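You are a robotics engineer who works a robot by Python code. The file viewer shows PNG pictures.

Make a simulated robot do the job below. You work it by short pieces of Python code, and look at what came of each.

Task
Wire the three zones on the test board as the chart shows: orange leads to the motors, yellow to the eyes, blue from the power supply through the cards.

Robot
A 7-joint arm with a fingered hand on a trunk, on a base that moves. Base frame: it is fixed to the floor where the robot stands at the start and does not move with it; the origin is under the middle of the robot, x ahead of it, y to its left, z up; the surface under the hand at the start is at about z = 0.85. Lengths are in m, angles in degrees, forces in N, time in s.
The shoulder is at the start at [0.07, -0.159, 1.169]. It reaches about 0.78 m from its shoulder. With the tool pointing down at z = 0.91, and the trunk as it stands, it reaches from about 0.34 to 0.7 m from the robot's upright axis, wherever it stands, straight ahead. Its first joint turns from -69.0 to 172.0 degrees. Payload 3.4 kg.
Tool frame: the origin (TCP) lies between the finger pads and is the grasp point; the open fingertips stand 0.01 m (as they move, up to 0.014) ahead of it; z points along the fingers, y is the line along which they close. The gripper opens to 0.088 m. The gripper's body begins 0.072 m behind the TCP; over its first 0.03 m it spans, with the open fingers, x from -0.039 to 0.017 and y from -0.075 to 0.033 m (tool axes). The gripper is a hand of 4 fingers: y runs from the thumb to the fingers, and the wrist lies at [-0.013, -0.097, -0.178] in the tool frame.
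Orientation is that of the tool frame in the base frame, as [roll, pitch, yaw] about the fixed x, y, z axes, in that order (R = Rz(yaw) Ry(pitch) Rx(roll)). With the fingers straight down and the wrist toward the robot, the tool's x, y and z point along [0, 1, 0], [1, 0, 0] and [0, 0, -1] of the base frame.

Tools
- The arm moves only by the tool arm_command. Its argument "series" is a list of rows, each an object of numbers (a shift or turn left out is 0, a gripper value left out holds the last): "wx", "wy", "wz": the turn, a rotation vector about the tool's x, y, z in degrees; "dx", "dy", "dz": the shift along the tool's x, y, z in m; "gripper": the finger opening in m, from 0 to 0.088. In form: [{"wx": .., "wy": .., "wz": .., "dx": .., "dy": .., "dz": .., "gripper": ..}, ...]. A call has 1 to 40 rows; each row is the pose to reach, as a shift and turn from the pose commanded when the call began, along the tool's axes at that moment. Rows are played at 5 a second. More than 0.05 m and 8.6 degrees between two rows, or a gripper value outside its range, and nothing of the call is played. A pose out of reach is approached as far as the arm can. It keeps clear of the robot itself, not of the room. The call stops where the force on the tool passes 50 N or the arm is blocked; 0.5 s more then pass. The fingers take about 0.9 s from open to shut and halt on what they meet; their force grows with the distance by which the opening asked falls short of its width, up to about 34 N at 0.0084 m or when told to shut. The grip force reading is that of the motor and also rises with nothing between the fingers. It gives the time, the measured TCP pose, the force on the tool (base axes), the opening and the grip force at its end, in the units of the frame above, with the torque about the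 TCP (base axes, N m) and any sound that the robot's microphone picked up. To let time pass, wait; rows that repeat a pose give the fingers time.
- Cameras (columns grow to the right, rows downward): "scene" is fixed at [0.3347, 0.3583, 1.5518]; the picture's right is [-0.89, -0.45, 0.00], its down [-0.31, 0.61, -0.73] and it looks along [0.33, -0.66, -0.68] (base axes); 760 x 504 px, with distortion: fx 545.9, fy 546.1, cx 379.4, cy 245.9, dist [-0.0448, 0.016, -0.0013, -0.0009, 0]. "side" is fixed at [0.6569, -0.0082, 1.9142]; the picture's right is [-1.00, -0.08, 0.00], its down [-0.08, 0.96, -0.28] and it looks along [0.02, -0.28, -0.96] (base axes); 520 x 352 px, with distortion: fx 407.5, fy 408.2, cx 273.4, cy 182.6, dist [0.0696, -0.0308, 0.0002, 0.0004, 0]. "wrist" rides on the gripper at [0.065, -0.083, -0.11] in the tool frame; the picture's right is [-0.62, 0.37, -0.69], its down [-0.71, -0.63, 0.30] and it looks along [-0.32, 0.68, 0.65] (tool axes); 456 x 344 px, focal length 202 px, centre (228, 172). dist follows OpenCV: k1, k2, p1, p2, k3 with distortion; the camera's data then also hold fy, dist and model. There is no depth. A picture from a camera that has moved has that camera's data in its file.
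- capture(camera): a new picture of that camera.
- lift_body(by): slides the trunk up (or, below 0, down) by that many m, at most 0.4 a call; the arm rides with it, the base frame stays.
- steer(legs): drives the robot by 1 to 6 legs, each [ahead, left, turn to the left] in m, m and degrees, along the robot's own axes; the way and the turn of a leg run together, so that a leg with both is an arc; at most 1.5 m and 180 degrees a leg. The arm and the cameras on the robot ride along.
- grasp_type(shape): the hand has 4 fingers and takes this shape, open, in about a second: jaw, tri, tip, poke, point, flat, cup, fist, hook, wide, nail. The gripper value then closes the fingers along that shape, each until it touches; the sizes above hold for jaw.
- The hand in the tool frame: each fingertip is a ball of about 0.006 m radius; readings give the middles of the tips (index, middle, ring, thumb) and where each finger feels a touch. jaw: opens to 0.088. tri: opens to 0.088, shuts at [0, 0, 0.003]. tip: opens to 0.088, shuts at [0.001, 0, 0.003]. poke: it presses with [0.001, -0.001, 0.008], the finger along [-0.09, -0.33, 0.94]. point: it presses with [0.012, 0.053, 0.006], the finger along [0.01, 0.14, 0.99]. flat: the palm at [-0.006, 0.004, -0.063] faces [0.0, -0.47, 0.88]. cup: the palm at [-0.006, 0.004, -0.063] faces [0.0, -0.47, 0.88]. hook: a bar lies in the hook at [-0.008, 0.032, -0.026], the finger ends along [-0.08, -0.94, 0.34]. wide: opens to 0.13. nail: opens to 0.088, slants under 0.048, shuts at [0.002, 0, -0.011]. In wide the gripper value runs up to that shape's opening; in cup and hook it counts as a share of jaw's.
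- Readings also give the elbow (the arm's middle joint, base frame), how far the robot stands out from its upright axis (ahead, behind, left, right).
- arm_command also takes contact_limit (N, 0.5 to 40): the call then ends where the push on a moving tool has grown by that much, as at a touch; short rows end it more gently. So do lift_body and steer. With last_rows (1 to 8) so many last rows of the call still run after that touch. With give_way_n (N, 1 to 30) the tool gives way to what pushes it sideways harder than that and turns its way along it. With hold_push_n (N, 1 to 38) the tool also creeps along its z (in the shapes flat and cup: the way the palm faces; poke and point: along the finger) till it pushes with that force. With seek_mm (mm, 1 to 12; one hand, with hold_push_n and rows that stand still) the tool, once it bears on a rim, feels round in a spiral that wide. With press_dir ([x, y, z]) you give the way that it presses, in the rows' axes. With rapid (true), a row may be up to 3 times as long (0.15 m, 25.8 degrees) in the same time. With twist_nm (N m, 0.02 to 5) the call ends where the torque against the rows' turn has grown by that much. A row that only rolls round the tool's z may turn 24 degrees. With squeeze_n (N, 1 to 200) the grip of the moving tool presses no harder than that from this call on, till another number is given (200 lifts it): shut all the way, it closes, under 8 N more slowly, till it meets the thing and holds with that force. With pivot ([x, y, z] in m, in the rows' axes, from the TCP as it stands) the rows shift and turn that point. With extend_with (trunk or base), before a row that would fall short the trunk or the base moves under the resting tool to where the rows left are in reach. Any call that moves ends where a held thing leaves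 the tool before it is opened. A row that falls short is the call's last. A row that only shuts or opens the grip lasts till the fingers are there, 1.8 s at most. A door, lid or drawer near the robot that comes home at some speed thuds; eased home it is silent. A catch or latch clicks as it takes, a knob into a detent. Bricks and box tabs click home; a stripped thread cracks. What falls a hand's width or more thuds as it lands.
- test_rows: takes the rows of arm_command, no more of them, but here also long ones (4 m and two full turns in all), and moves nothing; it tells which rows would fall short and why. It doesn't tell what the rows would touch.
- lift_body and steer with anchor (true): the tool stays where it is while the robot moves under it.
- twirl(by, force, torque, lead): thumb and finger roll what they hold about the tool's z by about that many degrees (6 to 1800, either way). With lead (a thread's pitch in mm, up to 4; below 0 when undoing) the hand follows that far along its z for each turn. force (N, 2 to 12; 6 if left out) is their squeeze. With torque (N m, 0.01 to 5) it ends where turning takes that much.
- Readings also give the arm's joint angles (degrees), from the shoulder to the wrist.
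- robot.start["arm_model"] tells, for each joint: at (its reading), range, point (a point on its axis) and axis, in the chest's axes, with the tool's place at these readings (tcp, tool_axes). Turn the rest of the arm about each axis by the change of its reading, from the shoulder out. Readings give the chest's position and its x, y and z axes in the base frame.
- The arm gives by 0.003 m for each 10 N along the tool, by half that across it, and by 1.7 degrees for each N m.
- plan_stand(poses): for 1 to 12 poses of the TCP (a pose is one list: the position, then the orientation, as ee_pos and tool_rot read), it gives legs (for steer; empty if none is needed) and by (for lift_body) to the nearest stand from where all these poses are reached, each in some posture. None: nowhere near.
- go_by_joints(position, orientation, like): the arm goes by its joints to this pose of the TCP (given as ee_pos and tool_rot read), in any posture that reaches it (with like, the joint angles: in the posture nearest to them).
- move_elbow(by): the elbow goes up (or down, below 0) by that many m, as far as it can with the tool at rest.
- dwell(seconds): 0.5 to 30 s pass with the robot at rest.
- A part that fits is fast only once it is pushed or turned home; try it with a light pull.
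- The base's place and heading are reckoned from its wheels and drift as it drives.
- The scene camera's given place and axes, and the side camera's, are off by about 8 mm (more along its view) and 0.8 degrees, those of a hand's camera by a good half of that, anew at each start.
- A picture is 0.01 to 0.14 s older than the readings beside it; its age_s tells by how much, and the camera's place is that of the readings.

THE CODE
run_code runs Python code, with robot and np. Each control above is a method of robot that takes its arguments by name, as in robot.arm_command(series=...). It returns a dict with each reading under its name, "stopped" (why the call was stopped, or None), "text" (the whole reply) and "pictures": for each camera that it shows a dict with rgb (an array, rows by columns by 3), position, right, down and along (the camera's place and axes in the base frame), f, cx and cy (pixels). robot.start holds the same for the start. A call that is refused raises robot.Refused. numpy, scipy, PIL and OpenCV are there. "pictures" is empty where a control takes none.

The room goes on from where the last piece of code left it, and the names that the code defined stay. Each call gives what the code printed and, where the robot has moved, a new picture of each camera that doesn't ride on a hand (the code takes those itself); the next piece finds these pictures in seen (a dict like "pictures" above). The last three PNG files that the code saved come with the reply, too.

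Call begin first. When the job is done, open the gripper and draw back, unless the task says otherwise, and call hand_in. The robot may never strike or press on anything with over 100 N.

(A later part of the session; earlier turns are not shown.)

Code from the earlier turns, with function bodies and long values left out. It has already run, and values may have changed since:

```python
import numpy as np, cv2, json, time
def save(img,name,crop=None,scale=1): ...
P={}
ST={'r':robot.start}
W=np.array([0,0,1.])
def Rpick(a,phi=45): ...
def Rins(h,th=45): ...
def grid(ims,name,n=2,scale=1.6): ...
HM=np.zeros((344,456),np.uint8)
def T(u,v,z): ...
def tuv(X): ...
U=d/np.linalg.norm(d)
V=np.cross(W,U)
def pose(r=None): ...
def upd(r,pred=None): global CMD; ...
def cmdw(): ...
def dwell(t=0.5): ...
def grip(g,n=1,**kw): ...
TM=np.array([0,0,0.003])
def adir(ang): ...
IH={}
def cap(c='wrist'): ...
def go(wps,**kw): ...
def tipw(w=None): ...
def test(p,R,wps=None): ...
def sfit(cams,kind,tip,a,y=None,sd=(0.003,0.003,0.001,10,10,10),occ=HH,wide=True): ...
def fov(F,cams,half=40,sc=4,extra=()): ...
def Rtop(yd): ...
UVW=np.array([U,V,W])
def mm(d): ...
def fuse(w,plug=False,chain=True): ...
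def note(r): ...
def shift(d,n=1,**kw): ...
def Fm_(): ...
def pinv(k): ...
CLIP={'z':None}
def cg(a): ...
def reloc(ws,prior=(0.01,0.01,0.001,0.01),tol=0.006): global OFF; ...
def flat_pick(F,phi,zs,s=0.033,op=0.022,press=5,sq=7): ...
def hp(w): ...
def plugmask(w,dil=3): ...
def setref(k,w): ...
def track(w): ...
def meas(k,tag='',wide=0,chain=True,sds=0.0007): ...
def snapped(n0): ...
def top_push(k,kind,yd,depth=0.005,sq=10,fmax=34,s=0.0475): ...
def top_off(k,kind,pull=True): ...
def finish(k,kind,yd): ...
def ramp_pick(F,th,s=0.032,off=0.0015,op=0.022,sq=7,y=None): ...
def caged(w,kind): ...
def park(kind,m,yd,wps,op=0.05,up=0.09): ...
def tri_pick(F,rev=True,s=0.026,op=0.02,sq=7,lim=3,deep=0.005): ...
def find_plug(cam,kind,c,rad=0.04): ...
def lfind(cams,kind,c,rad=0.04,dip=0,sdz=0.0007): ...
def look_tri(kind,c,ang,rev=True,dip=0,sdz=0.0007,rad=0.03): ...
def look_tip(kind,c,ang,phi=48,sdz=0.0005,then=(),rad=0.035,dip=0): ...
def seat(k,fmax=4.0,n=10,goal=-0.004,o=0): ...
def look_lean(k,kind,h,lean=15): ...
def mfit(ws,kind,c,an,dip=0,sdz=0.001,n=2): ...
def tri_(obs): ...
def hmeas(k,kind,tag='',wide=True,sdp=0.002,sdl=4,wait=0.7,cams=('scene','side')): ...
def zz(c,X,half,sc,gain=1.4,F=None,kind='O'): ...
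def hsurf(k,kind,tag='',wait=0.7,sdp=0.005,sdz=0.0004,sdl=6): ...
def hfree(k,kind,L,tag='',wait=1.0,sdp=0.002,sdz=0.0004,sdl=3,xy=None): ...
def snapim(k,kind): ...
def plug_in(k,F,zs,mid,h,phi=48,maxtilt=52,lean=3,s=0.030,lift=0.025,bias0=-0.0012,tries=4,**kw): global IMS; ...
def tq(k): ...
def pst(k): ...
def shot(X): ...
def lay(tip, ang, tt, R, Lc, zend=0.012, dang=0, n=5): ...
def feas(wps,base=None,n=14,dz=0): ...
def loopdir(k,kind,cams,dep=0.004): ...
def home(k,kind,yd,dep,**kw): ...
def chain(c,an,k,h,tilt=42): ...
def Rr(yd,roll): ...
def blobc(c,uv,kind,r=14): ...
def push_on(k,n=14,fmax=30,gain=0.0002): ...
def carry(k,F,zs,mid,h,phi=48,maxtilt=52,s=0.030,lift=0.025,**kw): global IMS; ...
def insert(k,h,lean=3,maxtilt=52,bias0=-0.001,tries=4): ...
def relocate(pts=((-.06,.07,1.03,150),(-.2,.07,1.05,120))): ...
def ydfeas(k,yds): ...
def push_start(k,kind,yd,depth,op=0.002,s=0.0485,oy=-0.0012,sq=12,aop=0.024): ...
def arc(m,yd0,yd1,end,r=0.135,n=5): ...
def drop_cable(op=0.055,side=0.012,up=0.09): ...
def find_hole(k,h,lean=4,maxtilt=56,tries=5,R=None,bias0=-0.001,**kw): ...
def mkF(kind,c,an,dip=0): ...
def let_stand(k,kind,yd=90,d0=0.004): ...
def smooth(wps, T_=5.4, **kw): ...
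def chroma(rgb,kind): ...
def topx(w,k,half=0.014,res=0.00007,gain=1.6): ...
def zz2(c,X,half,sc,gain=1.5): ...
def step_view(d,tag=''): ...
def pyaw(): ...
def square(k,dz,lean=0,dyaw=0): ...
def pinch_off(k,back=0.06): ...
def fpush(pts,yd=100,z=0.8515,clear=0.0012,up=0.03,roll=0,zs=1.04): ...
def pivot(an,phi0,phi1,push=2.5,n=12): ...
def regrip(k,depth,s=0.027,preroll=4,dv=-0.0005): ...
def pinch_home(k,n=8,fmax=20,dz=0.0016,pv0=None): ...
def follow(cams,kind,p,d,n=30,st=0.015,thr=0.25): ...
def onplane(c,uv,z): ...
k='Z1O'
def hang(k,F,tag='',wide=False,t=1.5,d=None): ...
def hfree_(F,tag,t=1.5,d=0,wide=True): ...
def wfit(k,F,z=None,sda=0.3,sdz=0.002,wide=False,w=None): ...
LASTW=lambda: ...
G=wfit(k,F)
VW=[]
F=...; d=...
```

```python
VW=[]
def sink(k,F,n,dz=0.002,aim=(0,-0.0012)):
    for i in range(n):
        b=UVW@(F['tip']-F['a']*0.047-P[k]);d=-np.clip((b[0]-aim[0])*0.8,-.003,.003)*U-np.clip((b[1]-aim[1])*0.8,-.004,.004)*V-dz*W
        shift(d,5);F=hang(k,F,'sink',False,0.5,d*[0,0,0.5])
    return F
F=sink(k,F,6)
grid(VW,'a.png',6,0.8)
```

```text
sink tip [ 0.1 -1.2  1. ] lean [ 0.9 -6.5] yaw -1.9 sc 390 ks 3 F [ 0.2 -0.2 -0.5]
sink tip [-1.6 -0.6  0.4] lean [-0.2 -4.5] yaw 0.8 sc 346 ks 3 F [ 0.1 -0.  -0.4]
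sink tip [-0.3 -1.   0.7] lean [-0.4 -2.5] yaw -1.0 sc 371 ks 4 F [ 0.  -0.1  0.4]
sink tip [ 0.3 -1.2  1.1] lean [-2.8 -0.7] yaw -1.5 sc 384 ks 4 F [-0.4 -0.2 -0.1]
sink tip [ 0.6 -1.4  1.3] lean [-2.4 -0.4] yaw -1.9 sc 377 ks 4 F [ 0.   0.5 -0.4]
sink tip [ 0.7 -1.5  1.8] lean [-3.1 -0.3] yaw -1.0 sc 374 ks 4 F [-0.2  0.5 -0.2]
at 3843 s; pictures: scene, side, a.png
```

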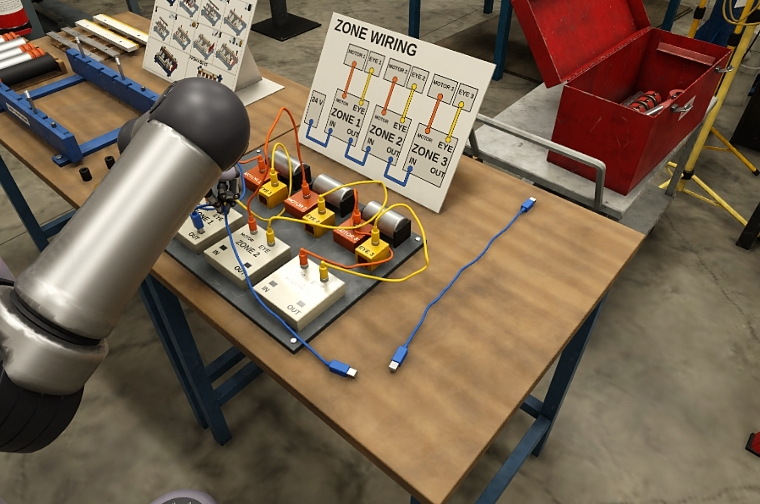

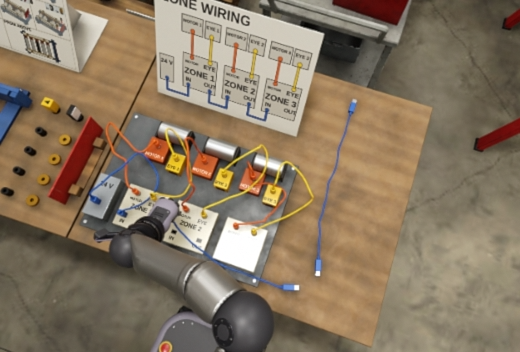

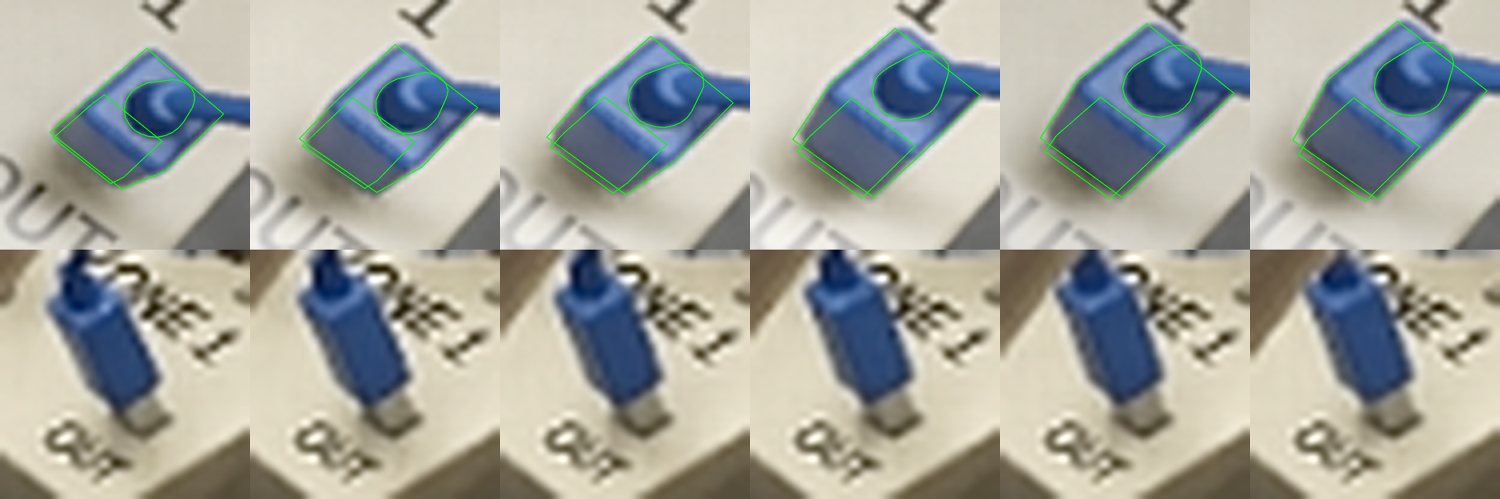

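```python
VW=[]
for aim in((0.002,-.001),(0.003,.001),(0,.002),(-0.001,-.002),(0.002,-.003),(0.001,-.001)):
    F=sink(k,F,1,0.003,aim)
grid(VW,'a.png',6,0.8)
```

```text
sink tip [-0.1 -1.   1.3] lean [-2.1 -1. ] yaw -2.1 sc 356 ks 3 F [ 0.1 -0.2  0. ]
sink tip [ 0.5 -1.4  1. ] lean [0.4 0.8] yaw -3.2 sc 313 ks 4 F [-0.4  0.3  0.1]
sink tip [ 0.4 -1.3  0.4] lean [0.1 1.2] yaw -2.4 sc 302 ks 4 F [-0.1  0.2 -0.3]
sink tip [-0.3 -1.2  1. ] lean [-2.1  1. ] yaw -0.9 sc 246 ks 3 F [-0.1  0.3  0.4]
sink tip [-0.2 -0.6  0.5] lean [-1.4 -0.1] yaw -2.5 sc 299 ks 3 F [-0.3 -0.  -0.2]
sink tip [-0.  -0.4  0.1] lean [-0.4 -1.2] yaw -2.0 sc 279 ks 3 F [ 0.3  0.5 -0.1]
at 3855 s; pictures: scene, side, a.png
```

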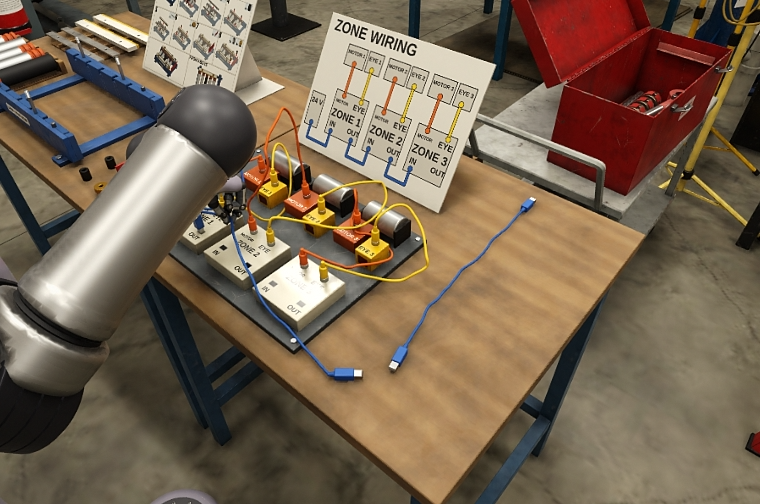

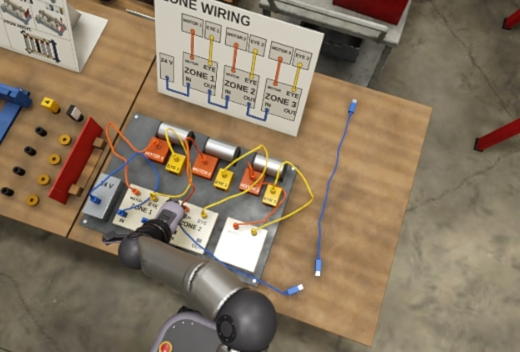

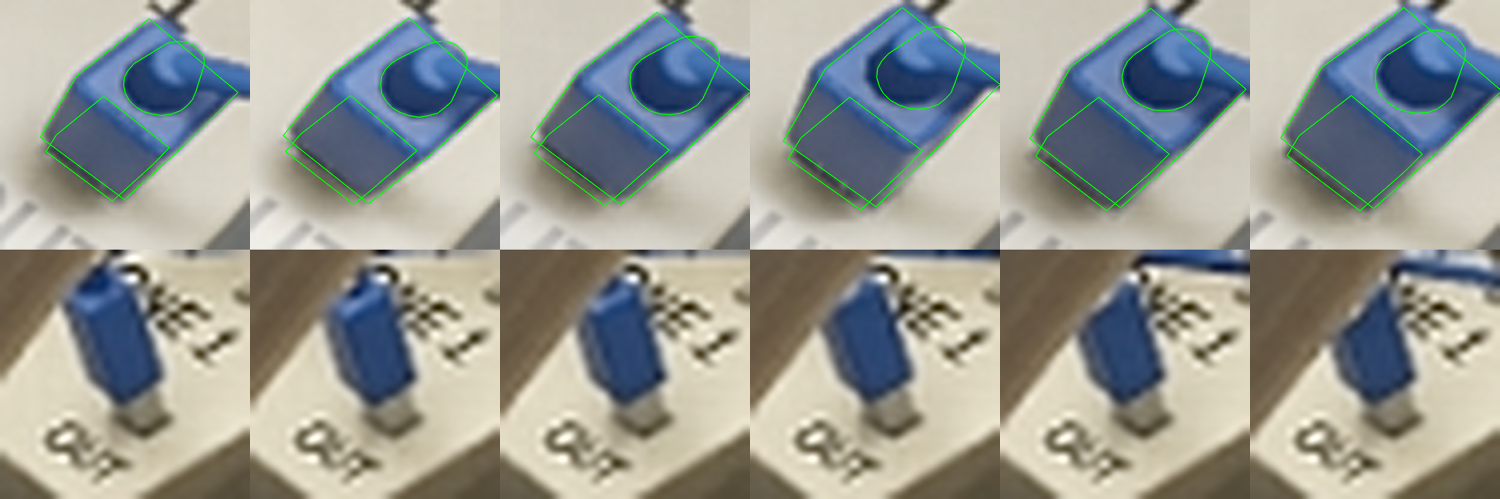

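```python
VW=[]
print(tuv(pose()[0]))
for d in([0.001,0,-.005],[0.0,0,-.005],[0.004,0,0],[-.008,0,0],[.004,.006,0],[0,-.012,0],[0,.006,0]):
    shift(UVW.T@np.array(d),5);F=hang(k,F,'rock',False,0.5)
grid(VW,'a.png',7,0.7)
```

```text
[-0.2246  0.0693  0.9498]
rock tip [-0.  -0.2  0.3] lean [ 0.4 -1.7] yaw -1.9 sc 260 ks 3 F [0.  0.1 0.2]
rock tip [ 0.2 -0.3  0.5] lean [ 1. -2.] yaw -2.5 sc 249 ks 3 F [-0.3  0.2  0. ]
rock tip [ 0.8 -0.4 -0.3] lean [ 3.  -1.3] yaw -4.9 sc 228 ks 3 F [0.2 0.  0.2]
rock tip [-0.2 -1.9  1.7] lean [2.6 0.8] yaw -10.5 sc 139 ks 3 F [-0.1 -0.3  0.1]
rock tip [ 0.5 -1.   0.8] lean [1.1 0.5] yaw -3.9 sc 251 ks 3 F [ 0.2 -0.3  0.1]
rock tip [-0.5 -1.4  0.6] lean [0.2 1.7] yaw -4.9 sc 195 ks 3 F [ 0.1 -0.1  0.2]
rock tip [ 0.1 -0.8  0.7] lean [-1.7 -0.4] yaw -2.5 sc 258 ks 3 F [ 0.2  0.1 -0.2]
at 3867 s; pictures: scene, side, a.png
```

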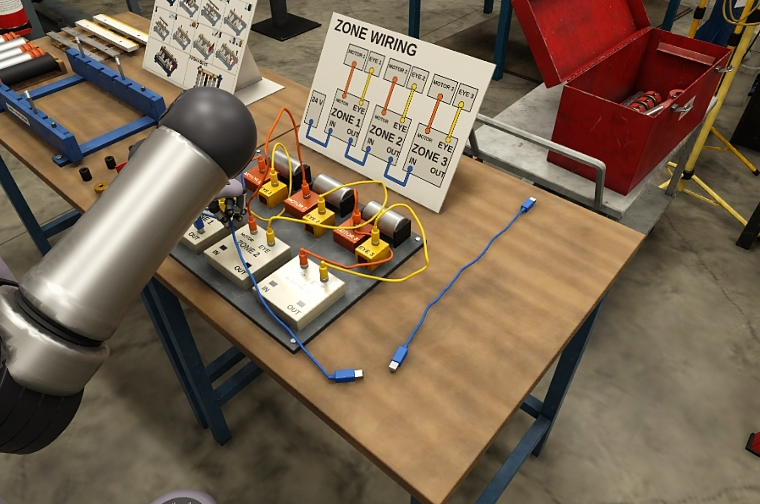

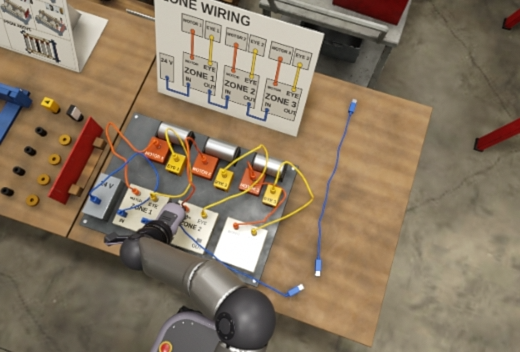

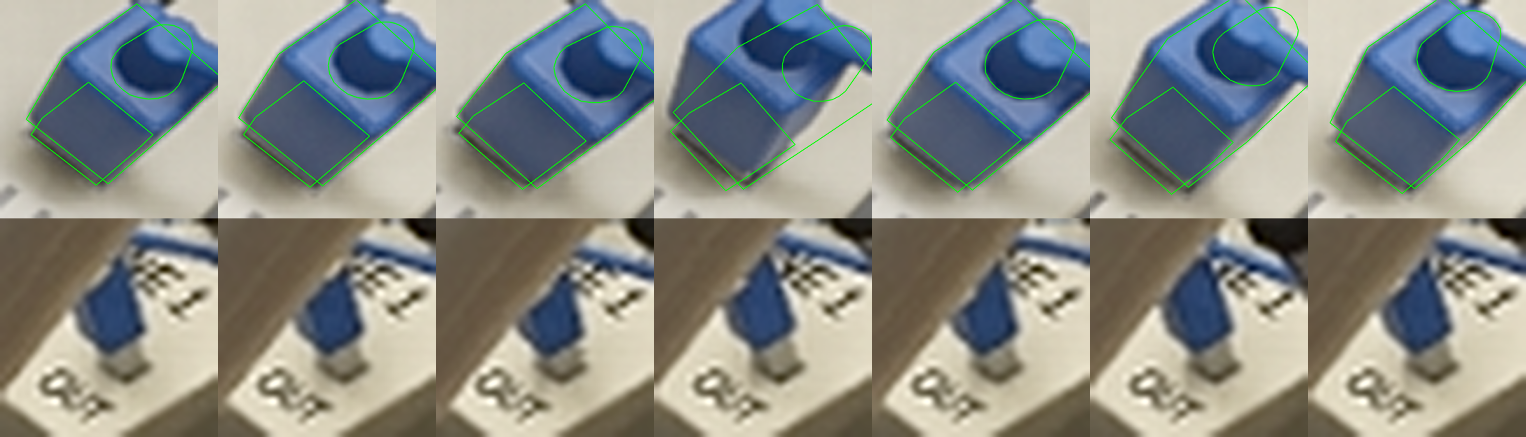

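```python
def stfit(k,z=0.0003,tag='',t=0.5,sdz=0.0005,sdl=5):
    note(dwell(t));w=fuse(cap(),chain=False);CLIP['z']=P[k][2]
    try: F=sfit([w],'B',P[k]+z*W-0.0005*V,-W,U,sd=(.0005,.0005,sdz,sdl,sdl,2),occ=HM,wide=True)
    finally: CLIP['z']=None
    print(tag,'tip',mm(F['tip']-P[k]),'lean',np.round(-np.degrees(UVW[:2]@F['a']),1),'sc %.0f'%F['sc'],'hand',tuv(pose()[0]),'F',np.round(Fm_(),1))
    VW.append(cv2.resize(fov(F,[w],45,4),(312,312)));return F
VW=[]
F=stfit(k)
for i in range(6):
    b=UVW@(F['tip']-F['a']*0.047-P[k]);d=-np.clip(b[0]*0.9,-.003,.003)*U-np.clip((b[1]+.0005)*0.6,-.002,.002)*V-0.005*W-0.0003*(i+1)*U
    shift(d,5);F=stfit(k)
grid(VW,'a.png',4,1)
```

```text
tip [ 0.2 -0.6  0.3] lean [-1.6 -1.7] sc 105 hand [-0.2246  0.0688  0.9392] F [-0.  -0.   0.3]
 tip [ 0.1 -0.8  0.3] lean [ 0.8 -1.5] sc 121 hand [-0.2229  0.0701  0.9346] F [-0.3  0.1 -0.5]
 tip [ 0.2 -0.7  0.3] lean [ 0.  -1.9] sc 114 hand [-0.2246  0.0713  0.9308] F [-0.2 -0.   0.1]
 tip [ 0.1 -0.7  0.3] lean [-0.1 -1.9] sc 119 hand [-0.2248  0.0712  0.9245] F [ 0.3 -0.1  0.1]
 tip [-0.  -0.7  0.4] lean [ 1.3 -0.5] sc 96 hand [-0.2252  0.0737  0.9198] F [0.2 0.3 0.3]
 tip [-0.  -0.7  0.4] lean [-0.2 -0.7] sc 98 hand [-0.2286  0.0744  0.9143] F [ 0.1 -0.3  0.1]
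 tip [-0.3 -0.6  0.5] lean [ 0.1 -0.4] sc 103 hand [-0.2303  0.0728  0.9097] F [ 0.4 -0.   0.5]
at 3879 s; pictures: scene, side, a.png
```

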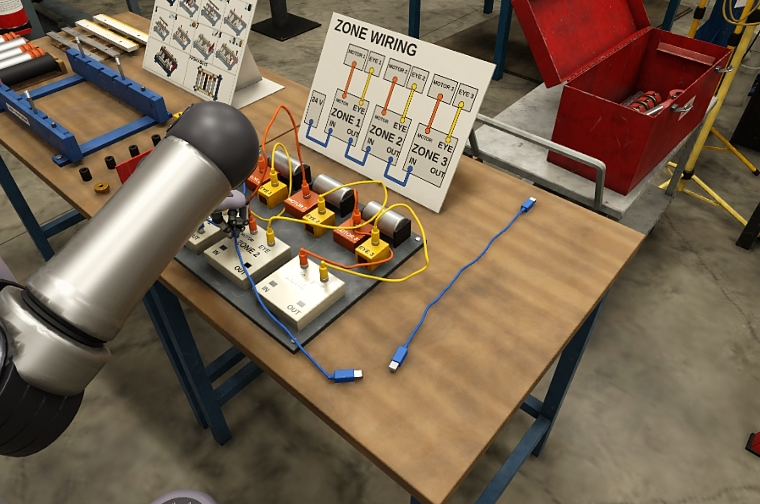

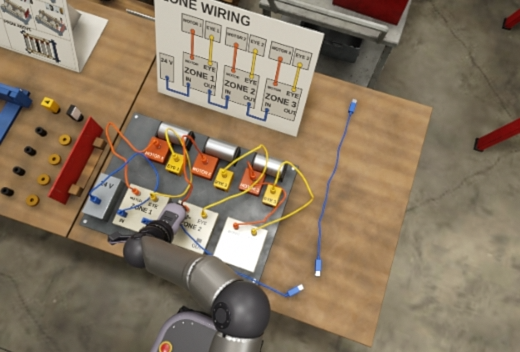

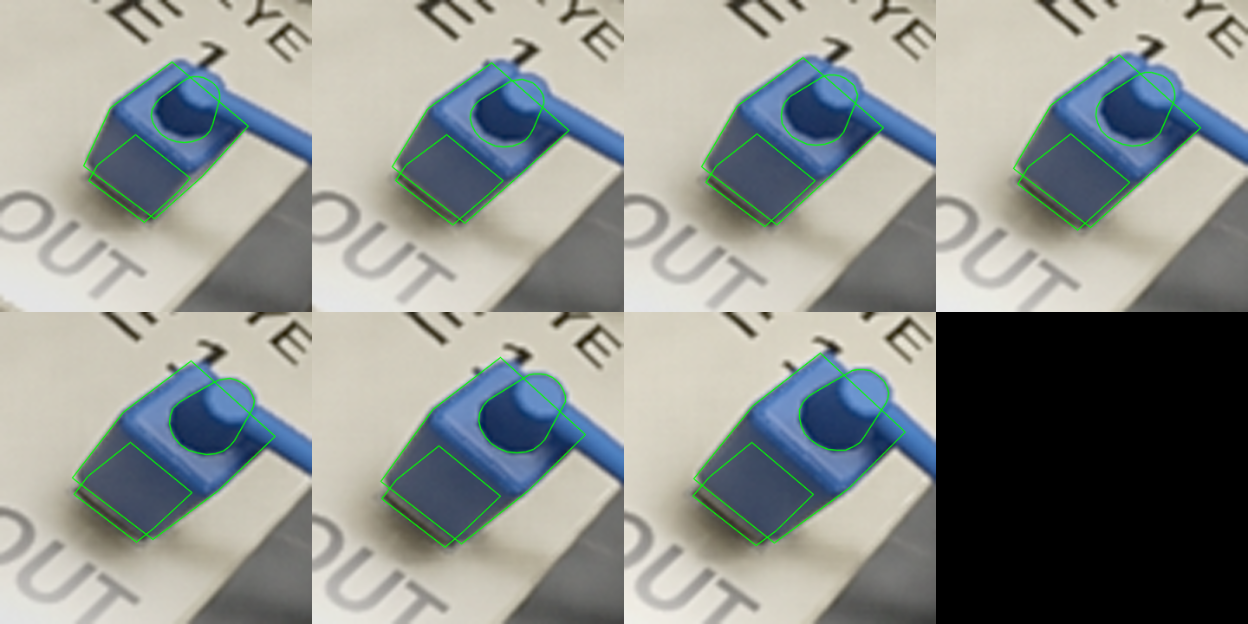

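```python
VW=[]
a=cap()
for g in(0.004,0.008,0.014):
    note(grip(g,3));F=stfit(k,sdl=7)
w=cap();grid(VW,'a.png',3,1);grid([a['rgb'],w['rgb']],'b.png',2,1.6)
```

```text
tip [ 0.  -0.2  0.6] lean [-4.5 -0.3] sc 114 hand [-0.2298  0.0738  0.9109] F [-0.8 -1.2  1.4]
 tip [-0.1 -0.2  0.6] lean [-7.1  0.6] sc 109 hand [-0.2305  0.0728  0.9095] F [-1.  -2.3  1. ]
 tip [0.5 0.1 0.5] lean [-7.6  0.1] sc 111 hand [-0.2306  0.0715  0.9096] F [-1.1 -4.3  0.8]
at 3884 s; pictures: scene, side, a.png, b.png
```

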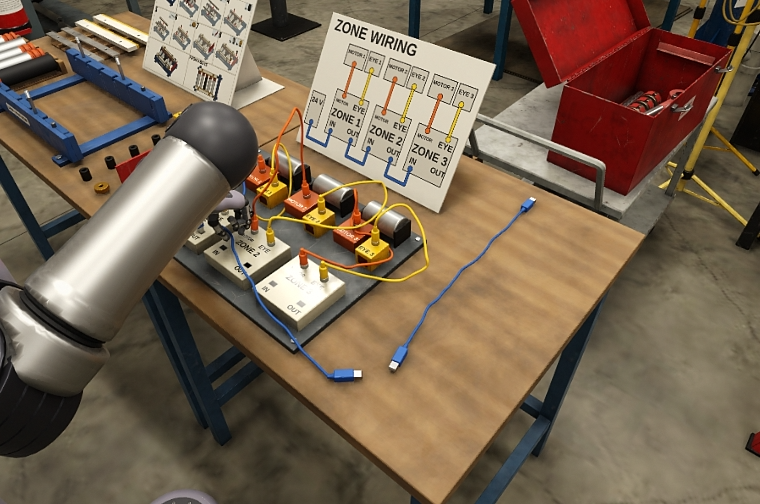

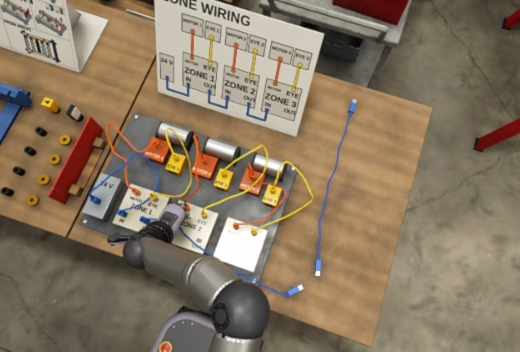

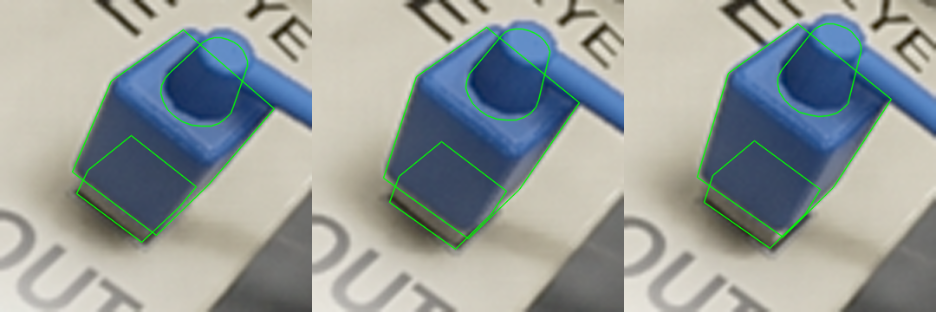

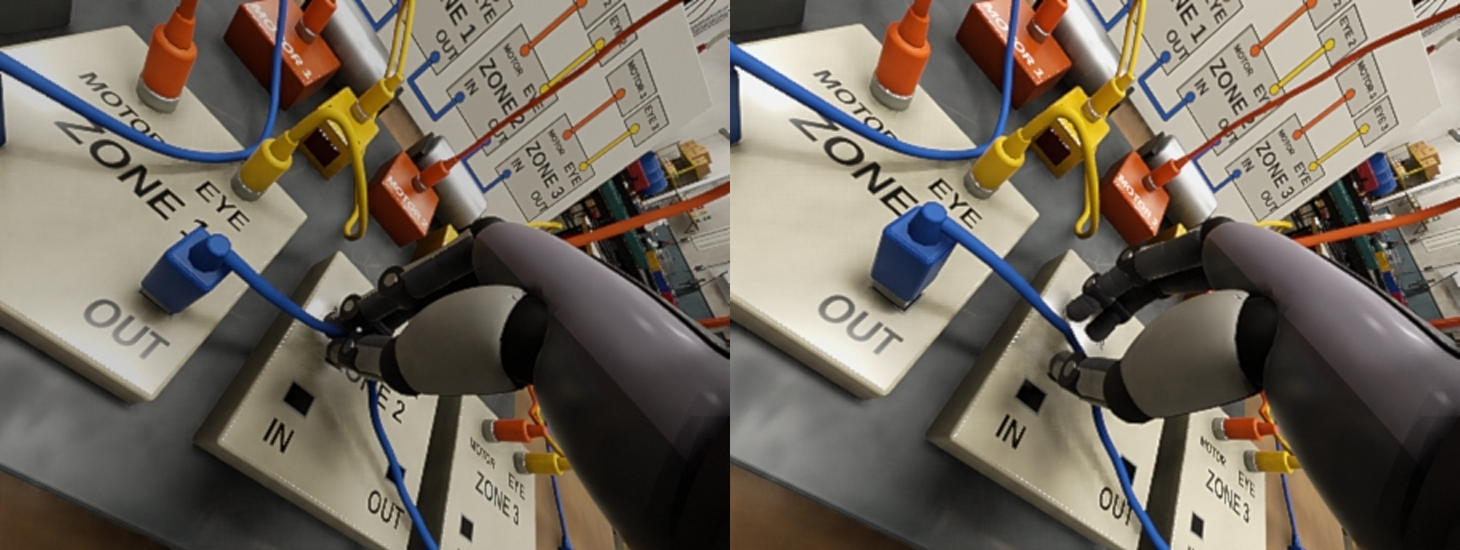

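```python
VW=[]
shift(-0.004*V+0.002*W,3);note(dwell(.5));print(np.round(Fm_(),1));shift(0.02*W-0.001*V,8);F=stfit(k,sdl=7);shift(0.04*W-0.02*V,6);F=stfit(k,sdl=7)
w=cap();grid(VW,'a.png',2,1);save(w['rgb'],'b.png',scale=2)
for th in(40,):
    R1=Rins(adir(90),th);g=P[k]+0.027*W-R1@TM
    print(test(None,None,[(T(-.27,-.01,.99),Rtop(110)),(T(-.29,-.03,.98),Rpick(adir(-120),-15)),(g-0.06*V+0.03*W,R1),(g,R1),(g-0.012*W,R1)]))
```

```text
[ 0.1 -0.9  0.5]
 tip [ 0.  -0.2  0.5] lean [-8.1  1.8] sc 91 hand [-0.2292  0.0699  0.9305] F [-0.3 -0.5 -0.2]
 tip [ 0.6 -0.1  0.5] lean [-7.2  0.3] sc 110 hand [-0.2312  0.0499  0.9703] F [ 0.4  0.1 -0.3]
every row is in reach
at 3891 s; pictures: scene, side, a.png, b.png
```

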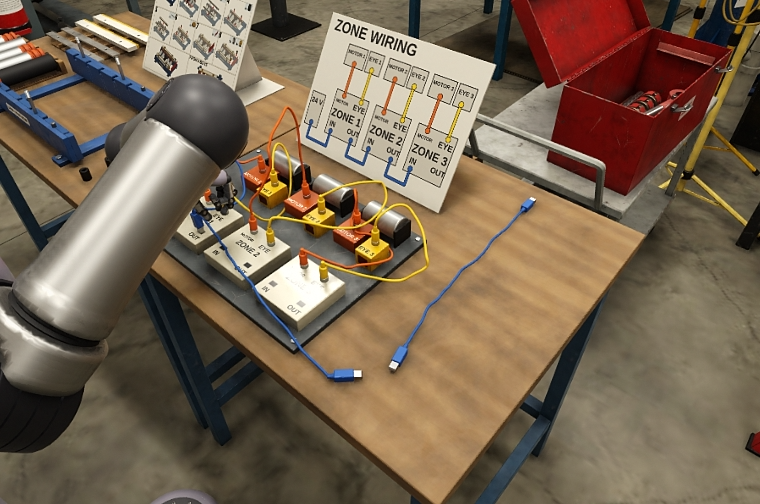

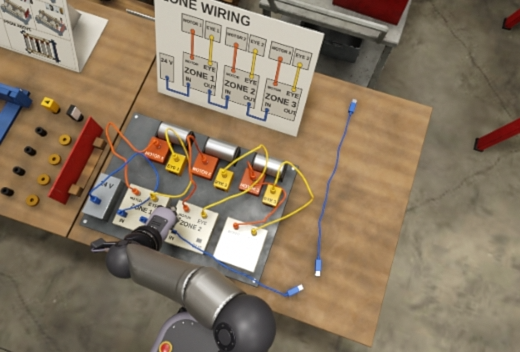

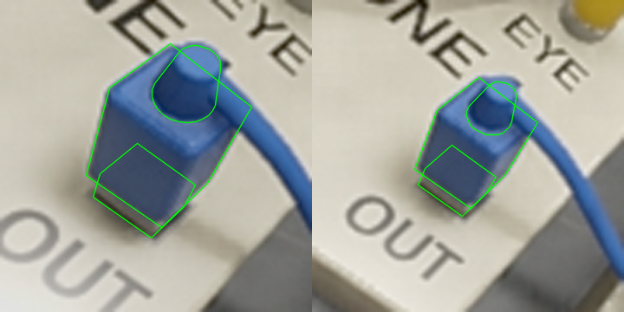

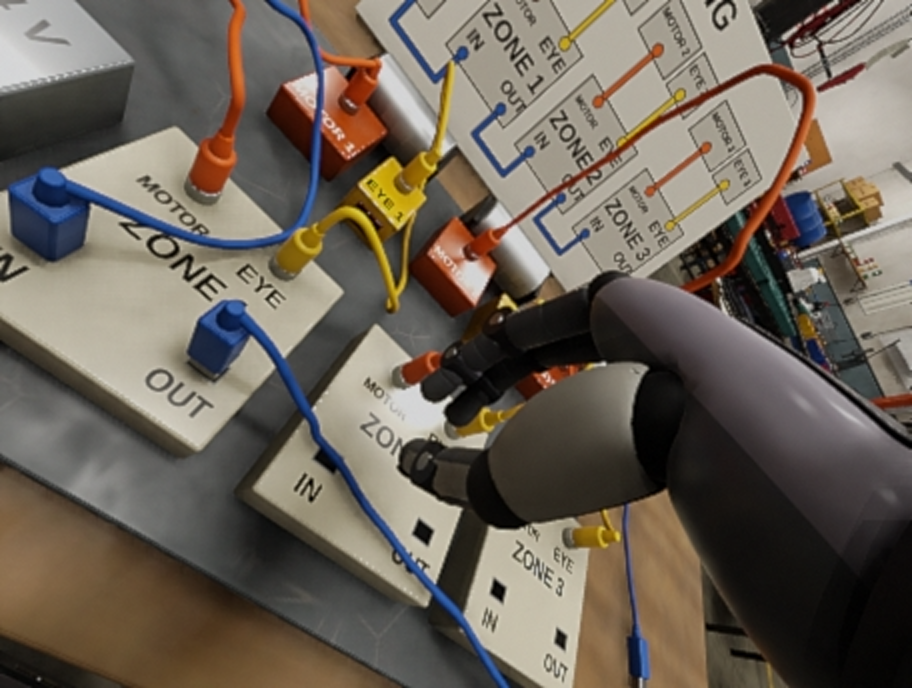

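```python
R1=Rins(adir(90),40);g=P[k]+0.027*W-R1@TM
go([(T(-.25,.0,1.0),Rtop(100))],quiet=True);upd(robot.grasp_type(shape='tip'));grip(0.023,2)
go([(T(-.29,-.03,.985),Rpick(adir(-120),-15)),(g-0.06*V+0.03*W,R1),(g-0.03*V+0.006*W-0.002*U,R1)],quiet=True)
VW=[];F=stfit(k,sdl=7,sdz=0.002);w=cap();save(w['rgb'],'b.png',scale=2);grid(VW,'a.png',1,1.5)
```

```text
tip [ 0.5 -0.2  0.8] lean [-3.6 -4.2] sc 112 hand [-0.2994  0.0156  0.9268] F [-0.3 -0.2 -0. ]
at 3900 s; pictures: scene, side, b.png, a.png
```

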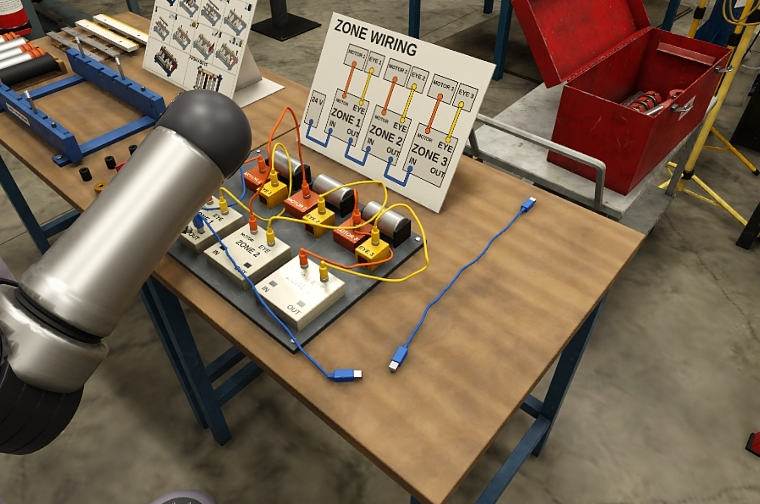

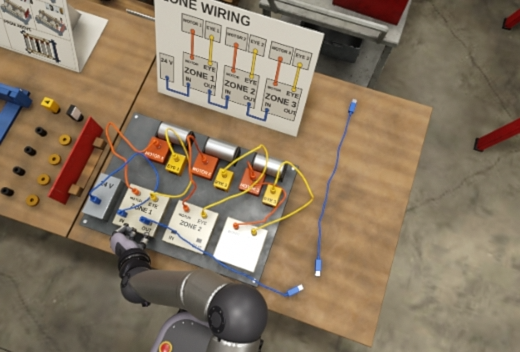

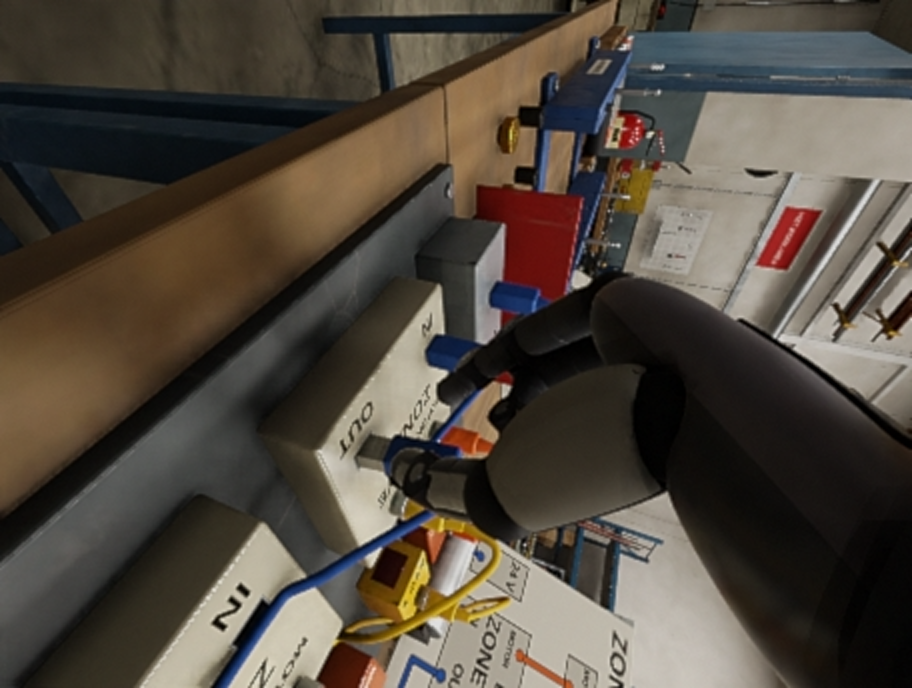

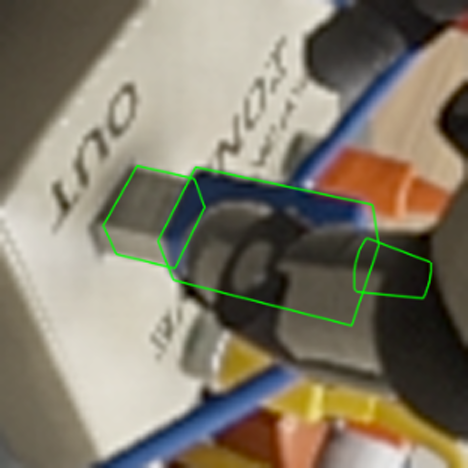

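```python
VW=[]
w=fuse(cap(),chain=False);X=w['tool'][0]+w['tool'][1]@TM;d=P[k]+0.027*W-0.0025*U-0.0005*V-X;print(mm(d))
shift(d*[1,0.5,1],4,contact_limit=2);F=stfit(k,sdl=7,sdz=0.001)
w=fuse(cap(),chain=False);X=w['tool'][0]+w['tool'][1]@TM;d=P[k]+0.027*W-0.0025*U-0.0005*V-X;print(mm(d))
shift(d,4,contact_limit=2);F=stfit(k,sdl=7,sdz=0.001);w=fuse(cap(),chain=False);X=w['tool'][0]+w['tool'][1]@TM;print(mm(X-P[k]),ST['r'].get('touch'))
s=cap('scene');VW.append(cv2.resize(zz2(s,P[k]+0.02*W,25,6),(312,312)));grid(VW,'a.png',3,1.4)
```

```text
[-1.1 27.9 -5.4]
 tip [-0.2 -0.6 -0.3] lean [-5.6 -2.1] sc 131 hand [-0.2963  0.0285  0.9212] F [-0.1 -0.1  0. ]
[-2.3 14.9  1.4]
 tip [-0.2 -0.6  0.5] lean [-6.8 -0.3] sc 155 hand [-0.2998  0.0428  0.9219] F [-0.2 -0.   0.2]
[-1.8 -2.  28.9] None
at 3904 s; pictures: scene, side, a.png
```

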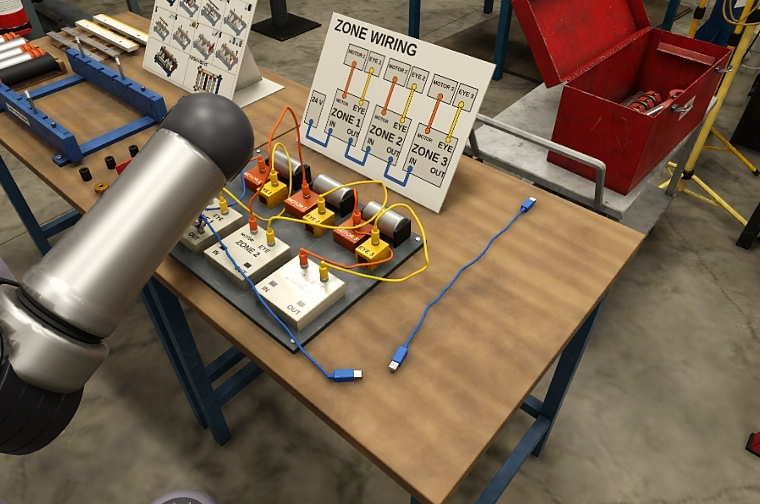

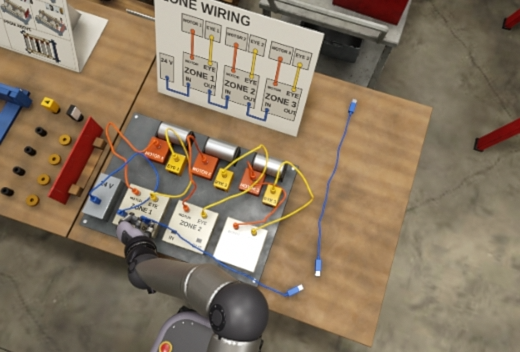

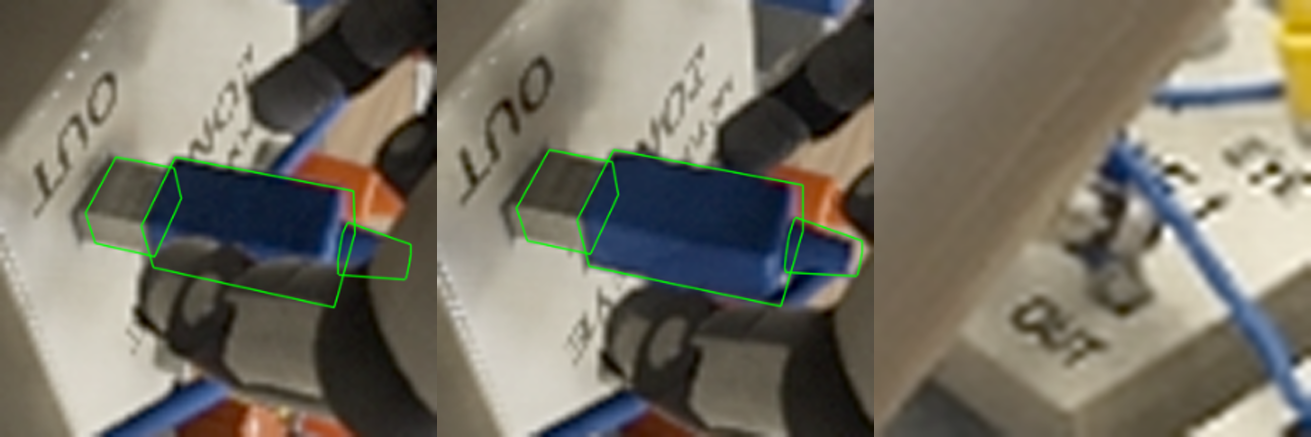

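```python
VW=[]
shift(UVW.T@np.array([-.0005,.0015,-.0015]),2);note(dwell(.5));w=fuse(cap(),chain=False);X=w['tool'][0]+w['tool'][1]@TM;print(mm(X-P[k]))
note(grip(0.0,3,squeeze_n=6));note(dwell(0.5));print(np.round(Fm_(),1),ST['r'].get('touch'),np.round(np.array(ST['r']['fingertips'])[[0,3]]*1e3,1))
p,R=pose();a=R.T@-W;IH.update(kind='B',h=np.array([.027,0,np.degrees(np.arctan2(a[0],a[2])),-3,0,0]),psi0=-3,sdpsi=4)
e=step_view(np.zeros(3),'grip');print(mm(pinv(k)))
grid(VW,'a.png',1,0.9)
```

```text
[-3.8  0.5 28.4]
[-0.1 -0.2 -0. ] [[0.0015, 0.0072, 0.0032], None, None, [0.0009, -0.0083, 0.0043]] [[  0.9  11.3   4.1]
 [ -0.6 -12.    2. ]]
 grip  tip [-1.   0.2  0.7] lean [-5.  5.] h [27.7 -1.9 44.6 -4.5  4.8] sc134 F [-0.5 -0.  -0. ] gf 6.0 0 ncc0.00
[-3.2  2.5 28.2]
at 3909 s; pictures: scene, side, a.png
```

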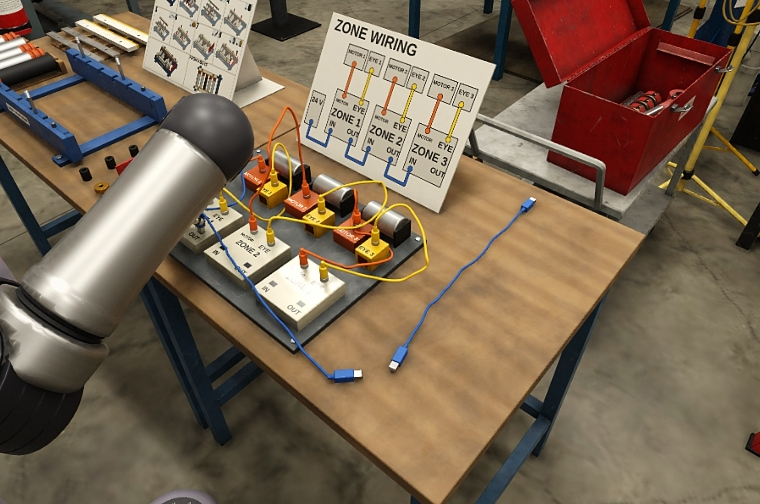

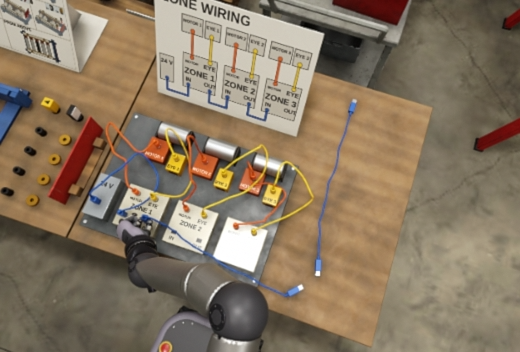

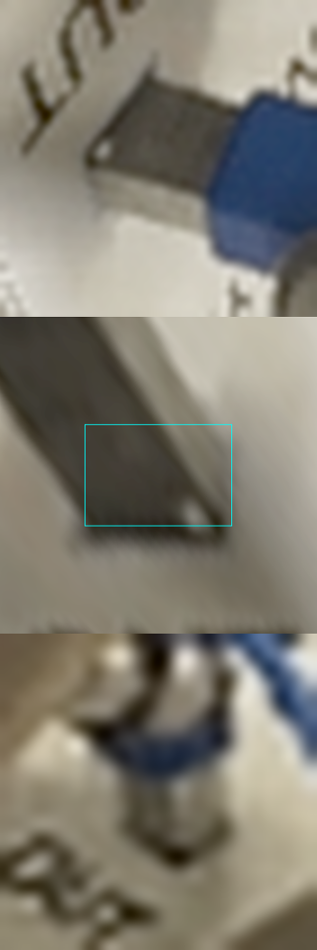

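```python
VW=[]
def lean_():
    t,a=tipw(IH['w']);return -np.degrees(UVW[:2]@a)
e=step_view(0.0022*U-0.0022*V,'up');print(mm(pinv(k)))
l=lean_();e=step_view(-np.radians(l[0])*0.027*0.7*U-np.radians(l[1])*0.027*0.7*V-0.001*W,'up');print(mm(pinv(k)))
grip(0.0,1,squeeze_n=8)
for i in range(2):
    e=step_view(-0.0015*W,'dn');print(mm(pinv(k)))
grid(VW,'a.png',4,0.9)
```

```text
up    tip [ 0.9 -1.3  0.3] lean [-4.  4.] h [27.7 -2.3 43.7 -3.9  4.2] sc141 F [-1.1  0.7  0.9] gf 6.3 0 ncc0.00
[-1.   0.6 27.9]
 up    tip [ 1.  -2.1  0.1] lean [-2.  2.] h [27.3 -2.2 41.9 -2.   2.3] sc144 F [-1.2  0.7  2.3] gf 5.6 0 ncc0.00
[ 0.1 -1.1 27.4]
 dn    tip [ 0.5 -1.5 -0.6] lean [-1.  1.] h [26.7 -2.2 40.7 -0.9 -0.2] sc140 F [-1.3  0.4  3.4] gf 8.2 0 ncc0.00
[ 0.1 -1.2 26.2]
 dn    tip [ 0.4  0.4 -1.5] lean [-0. -3.] h [26.5 -2.3 36.8 -0.2 -0.6] sc139 F [-1.5 -0.1  3.3] gf 7.6 0 ncc0.00
[ 0.3 -1.  25. ]
at 3913 s; pictures: scene, side, a.png
```

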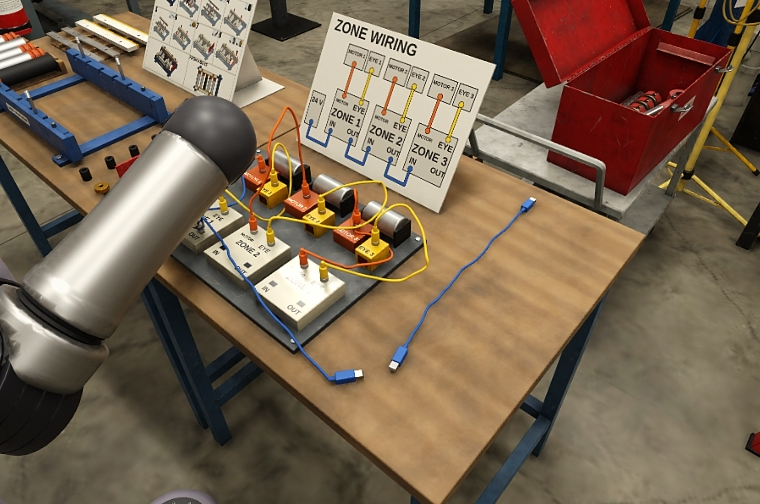

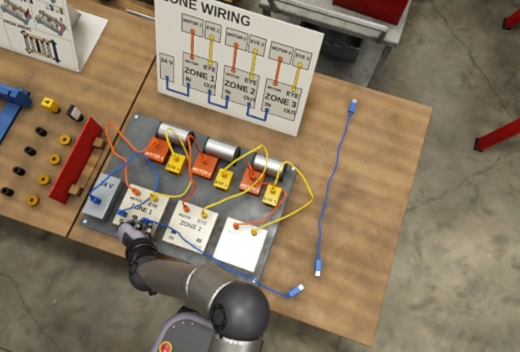

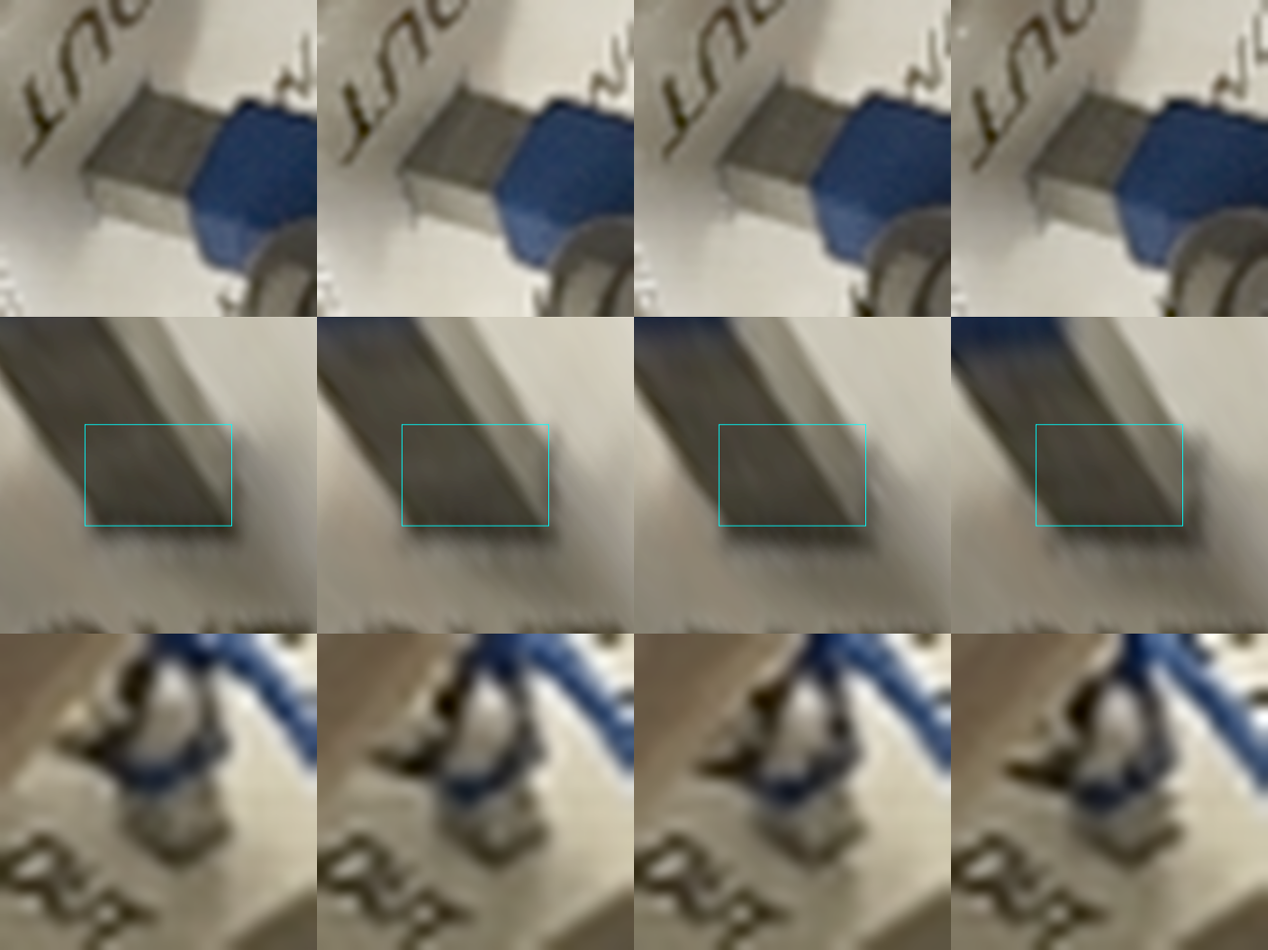

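```python
VW=[]
for i in range(3):
    l=lean_();e=step_view(-np.radians(l[0])*0.027*0.5*U-np.radians(l[1])*0.027*0.5*V-0.0015*W,'dn');print(mm(pinv(k)),ST['r'].get('touch'))
    if Fm_()[2]>7: break
grid(VW,'a.png',3,0.9)
```

```text
dn    tip [-0.4  1.9 -2.1] lean [ 0. -4.] h [26.3 -2.9 36.1  0.4  0.6] sc143 F [-1.4  0.1  3.8] gf 8.1 0 ncc0.00
[-0.2  0.1 24.1] [[0.0, 0.0079, 0.0036], None, None, [-0.0008, -0.0067, 0.0029]]
 dn    tip [-0.9  1.9 -1.8] lean [ 1. -2.] h [26.  -3.  38.2  0.6 -0.1] sc146 F [-2.2 -0.9  5.4] gf 8.4 0 ncc0.00
[-0.6  1.  24.2] [[0.0003, 0.0085, 0.0036], None, None, [-0.0001, -0.007, 0.0033]]
 dn    tip [-1.9  3.8 -3.9] lean [ 3. -6.] h [25.8 -2.3 33.6  3.  -1.8] sc115 F [-1.  -1.2  4.7] gf 7.8 0 ncc0.00
[-0.5  1.  21.7] [[-0.001, 0.0075, 0.0038], None, None, [0.0004, -0.0079, 0.0014]]
at 3917 s; pictures: scene, side, a.png
```

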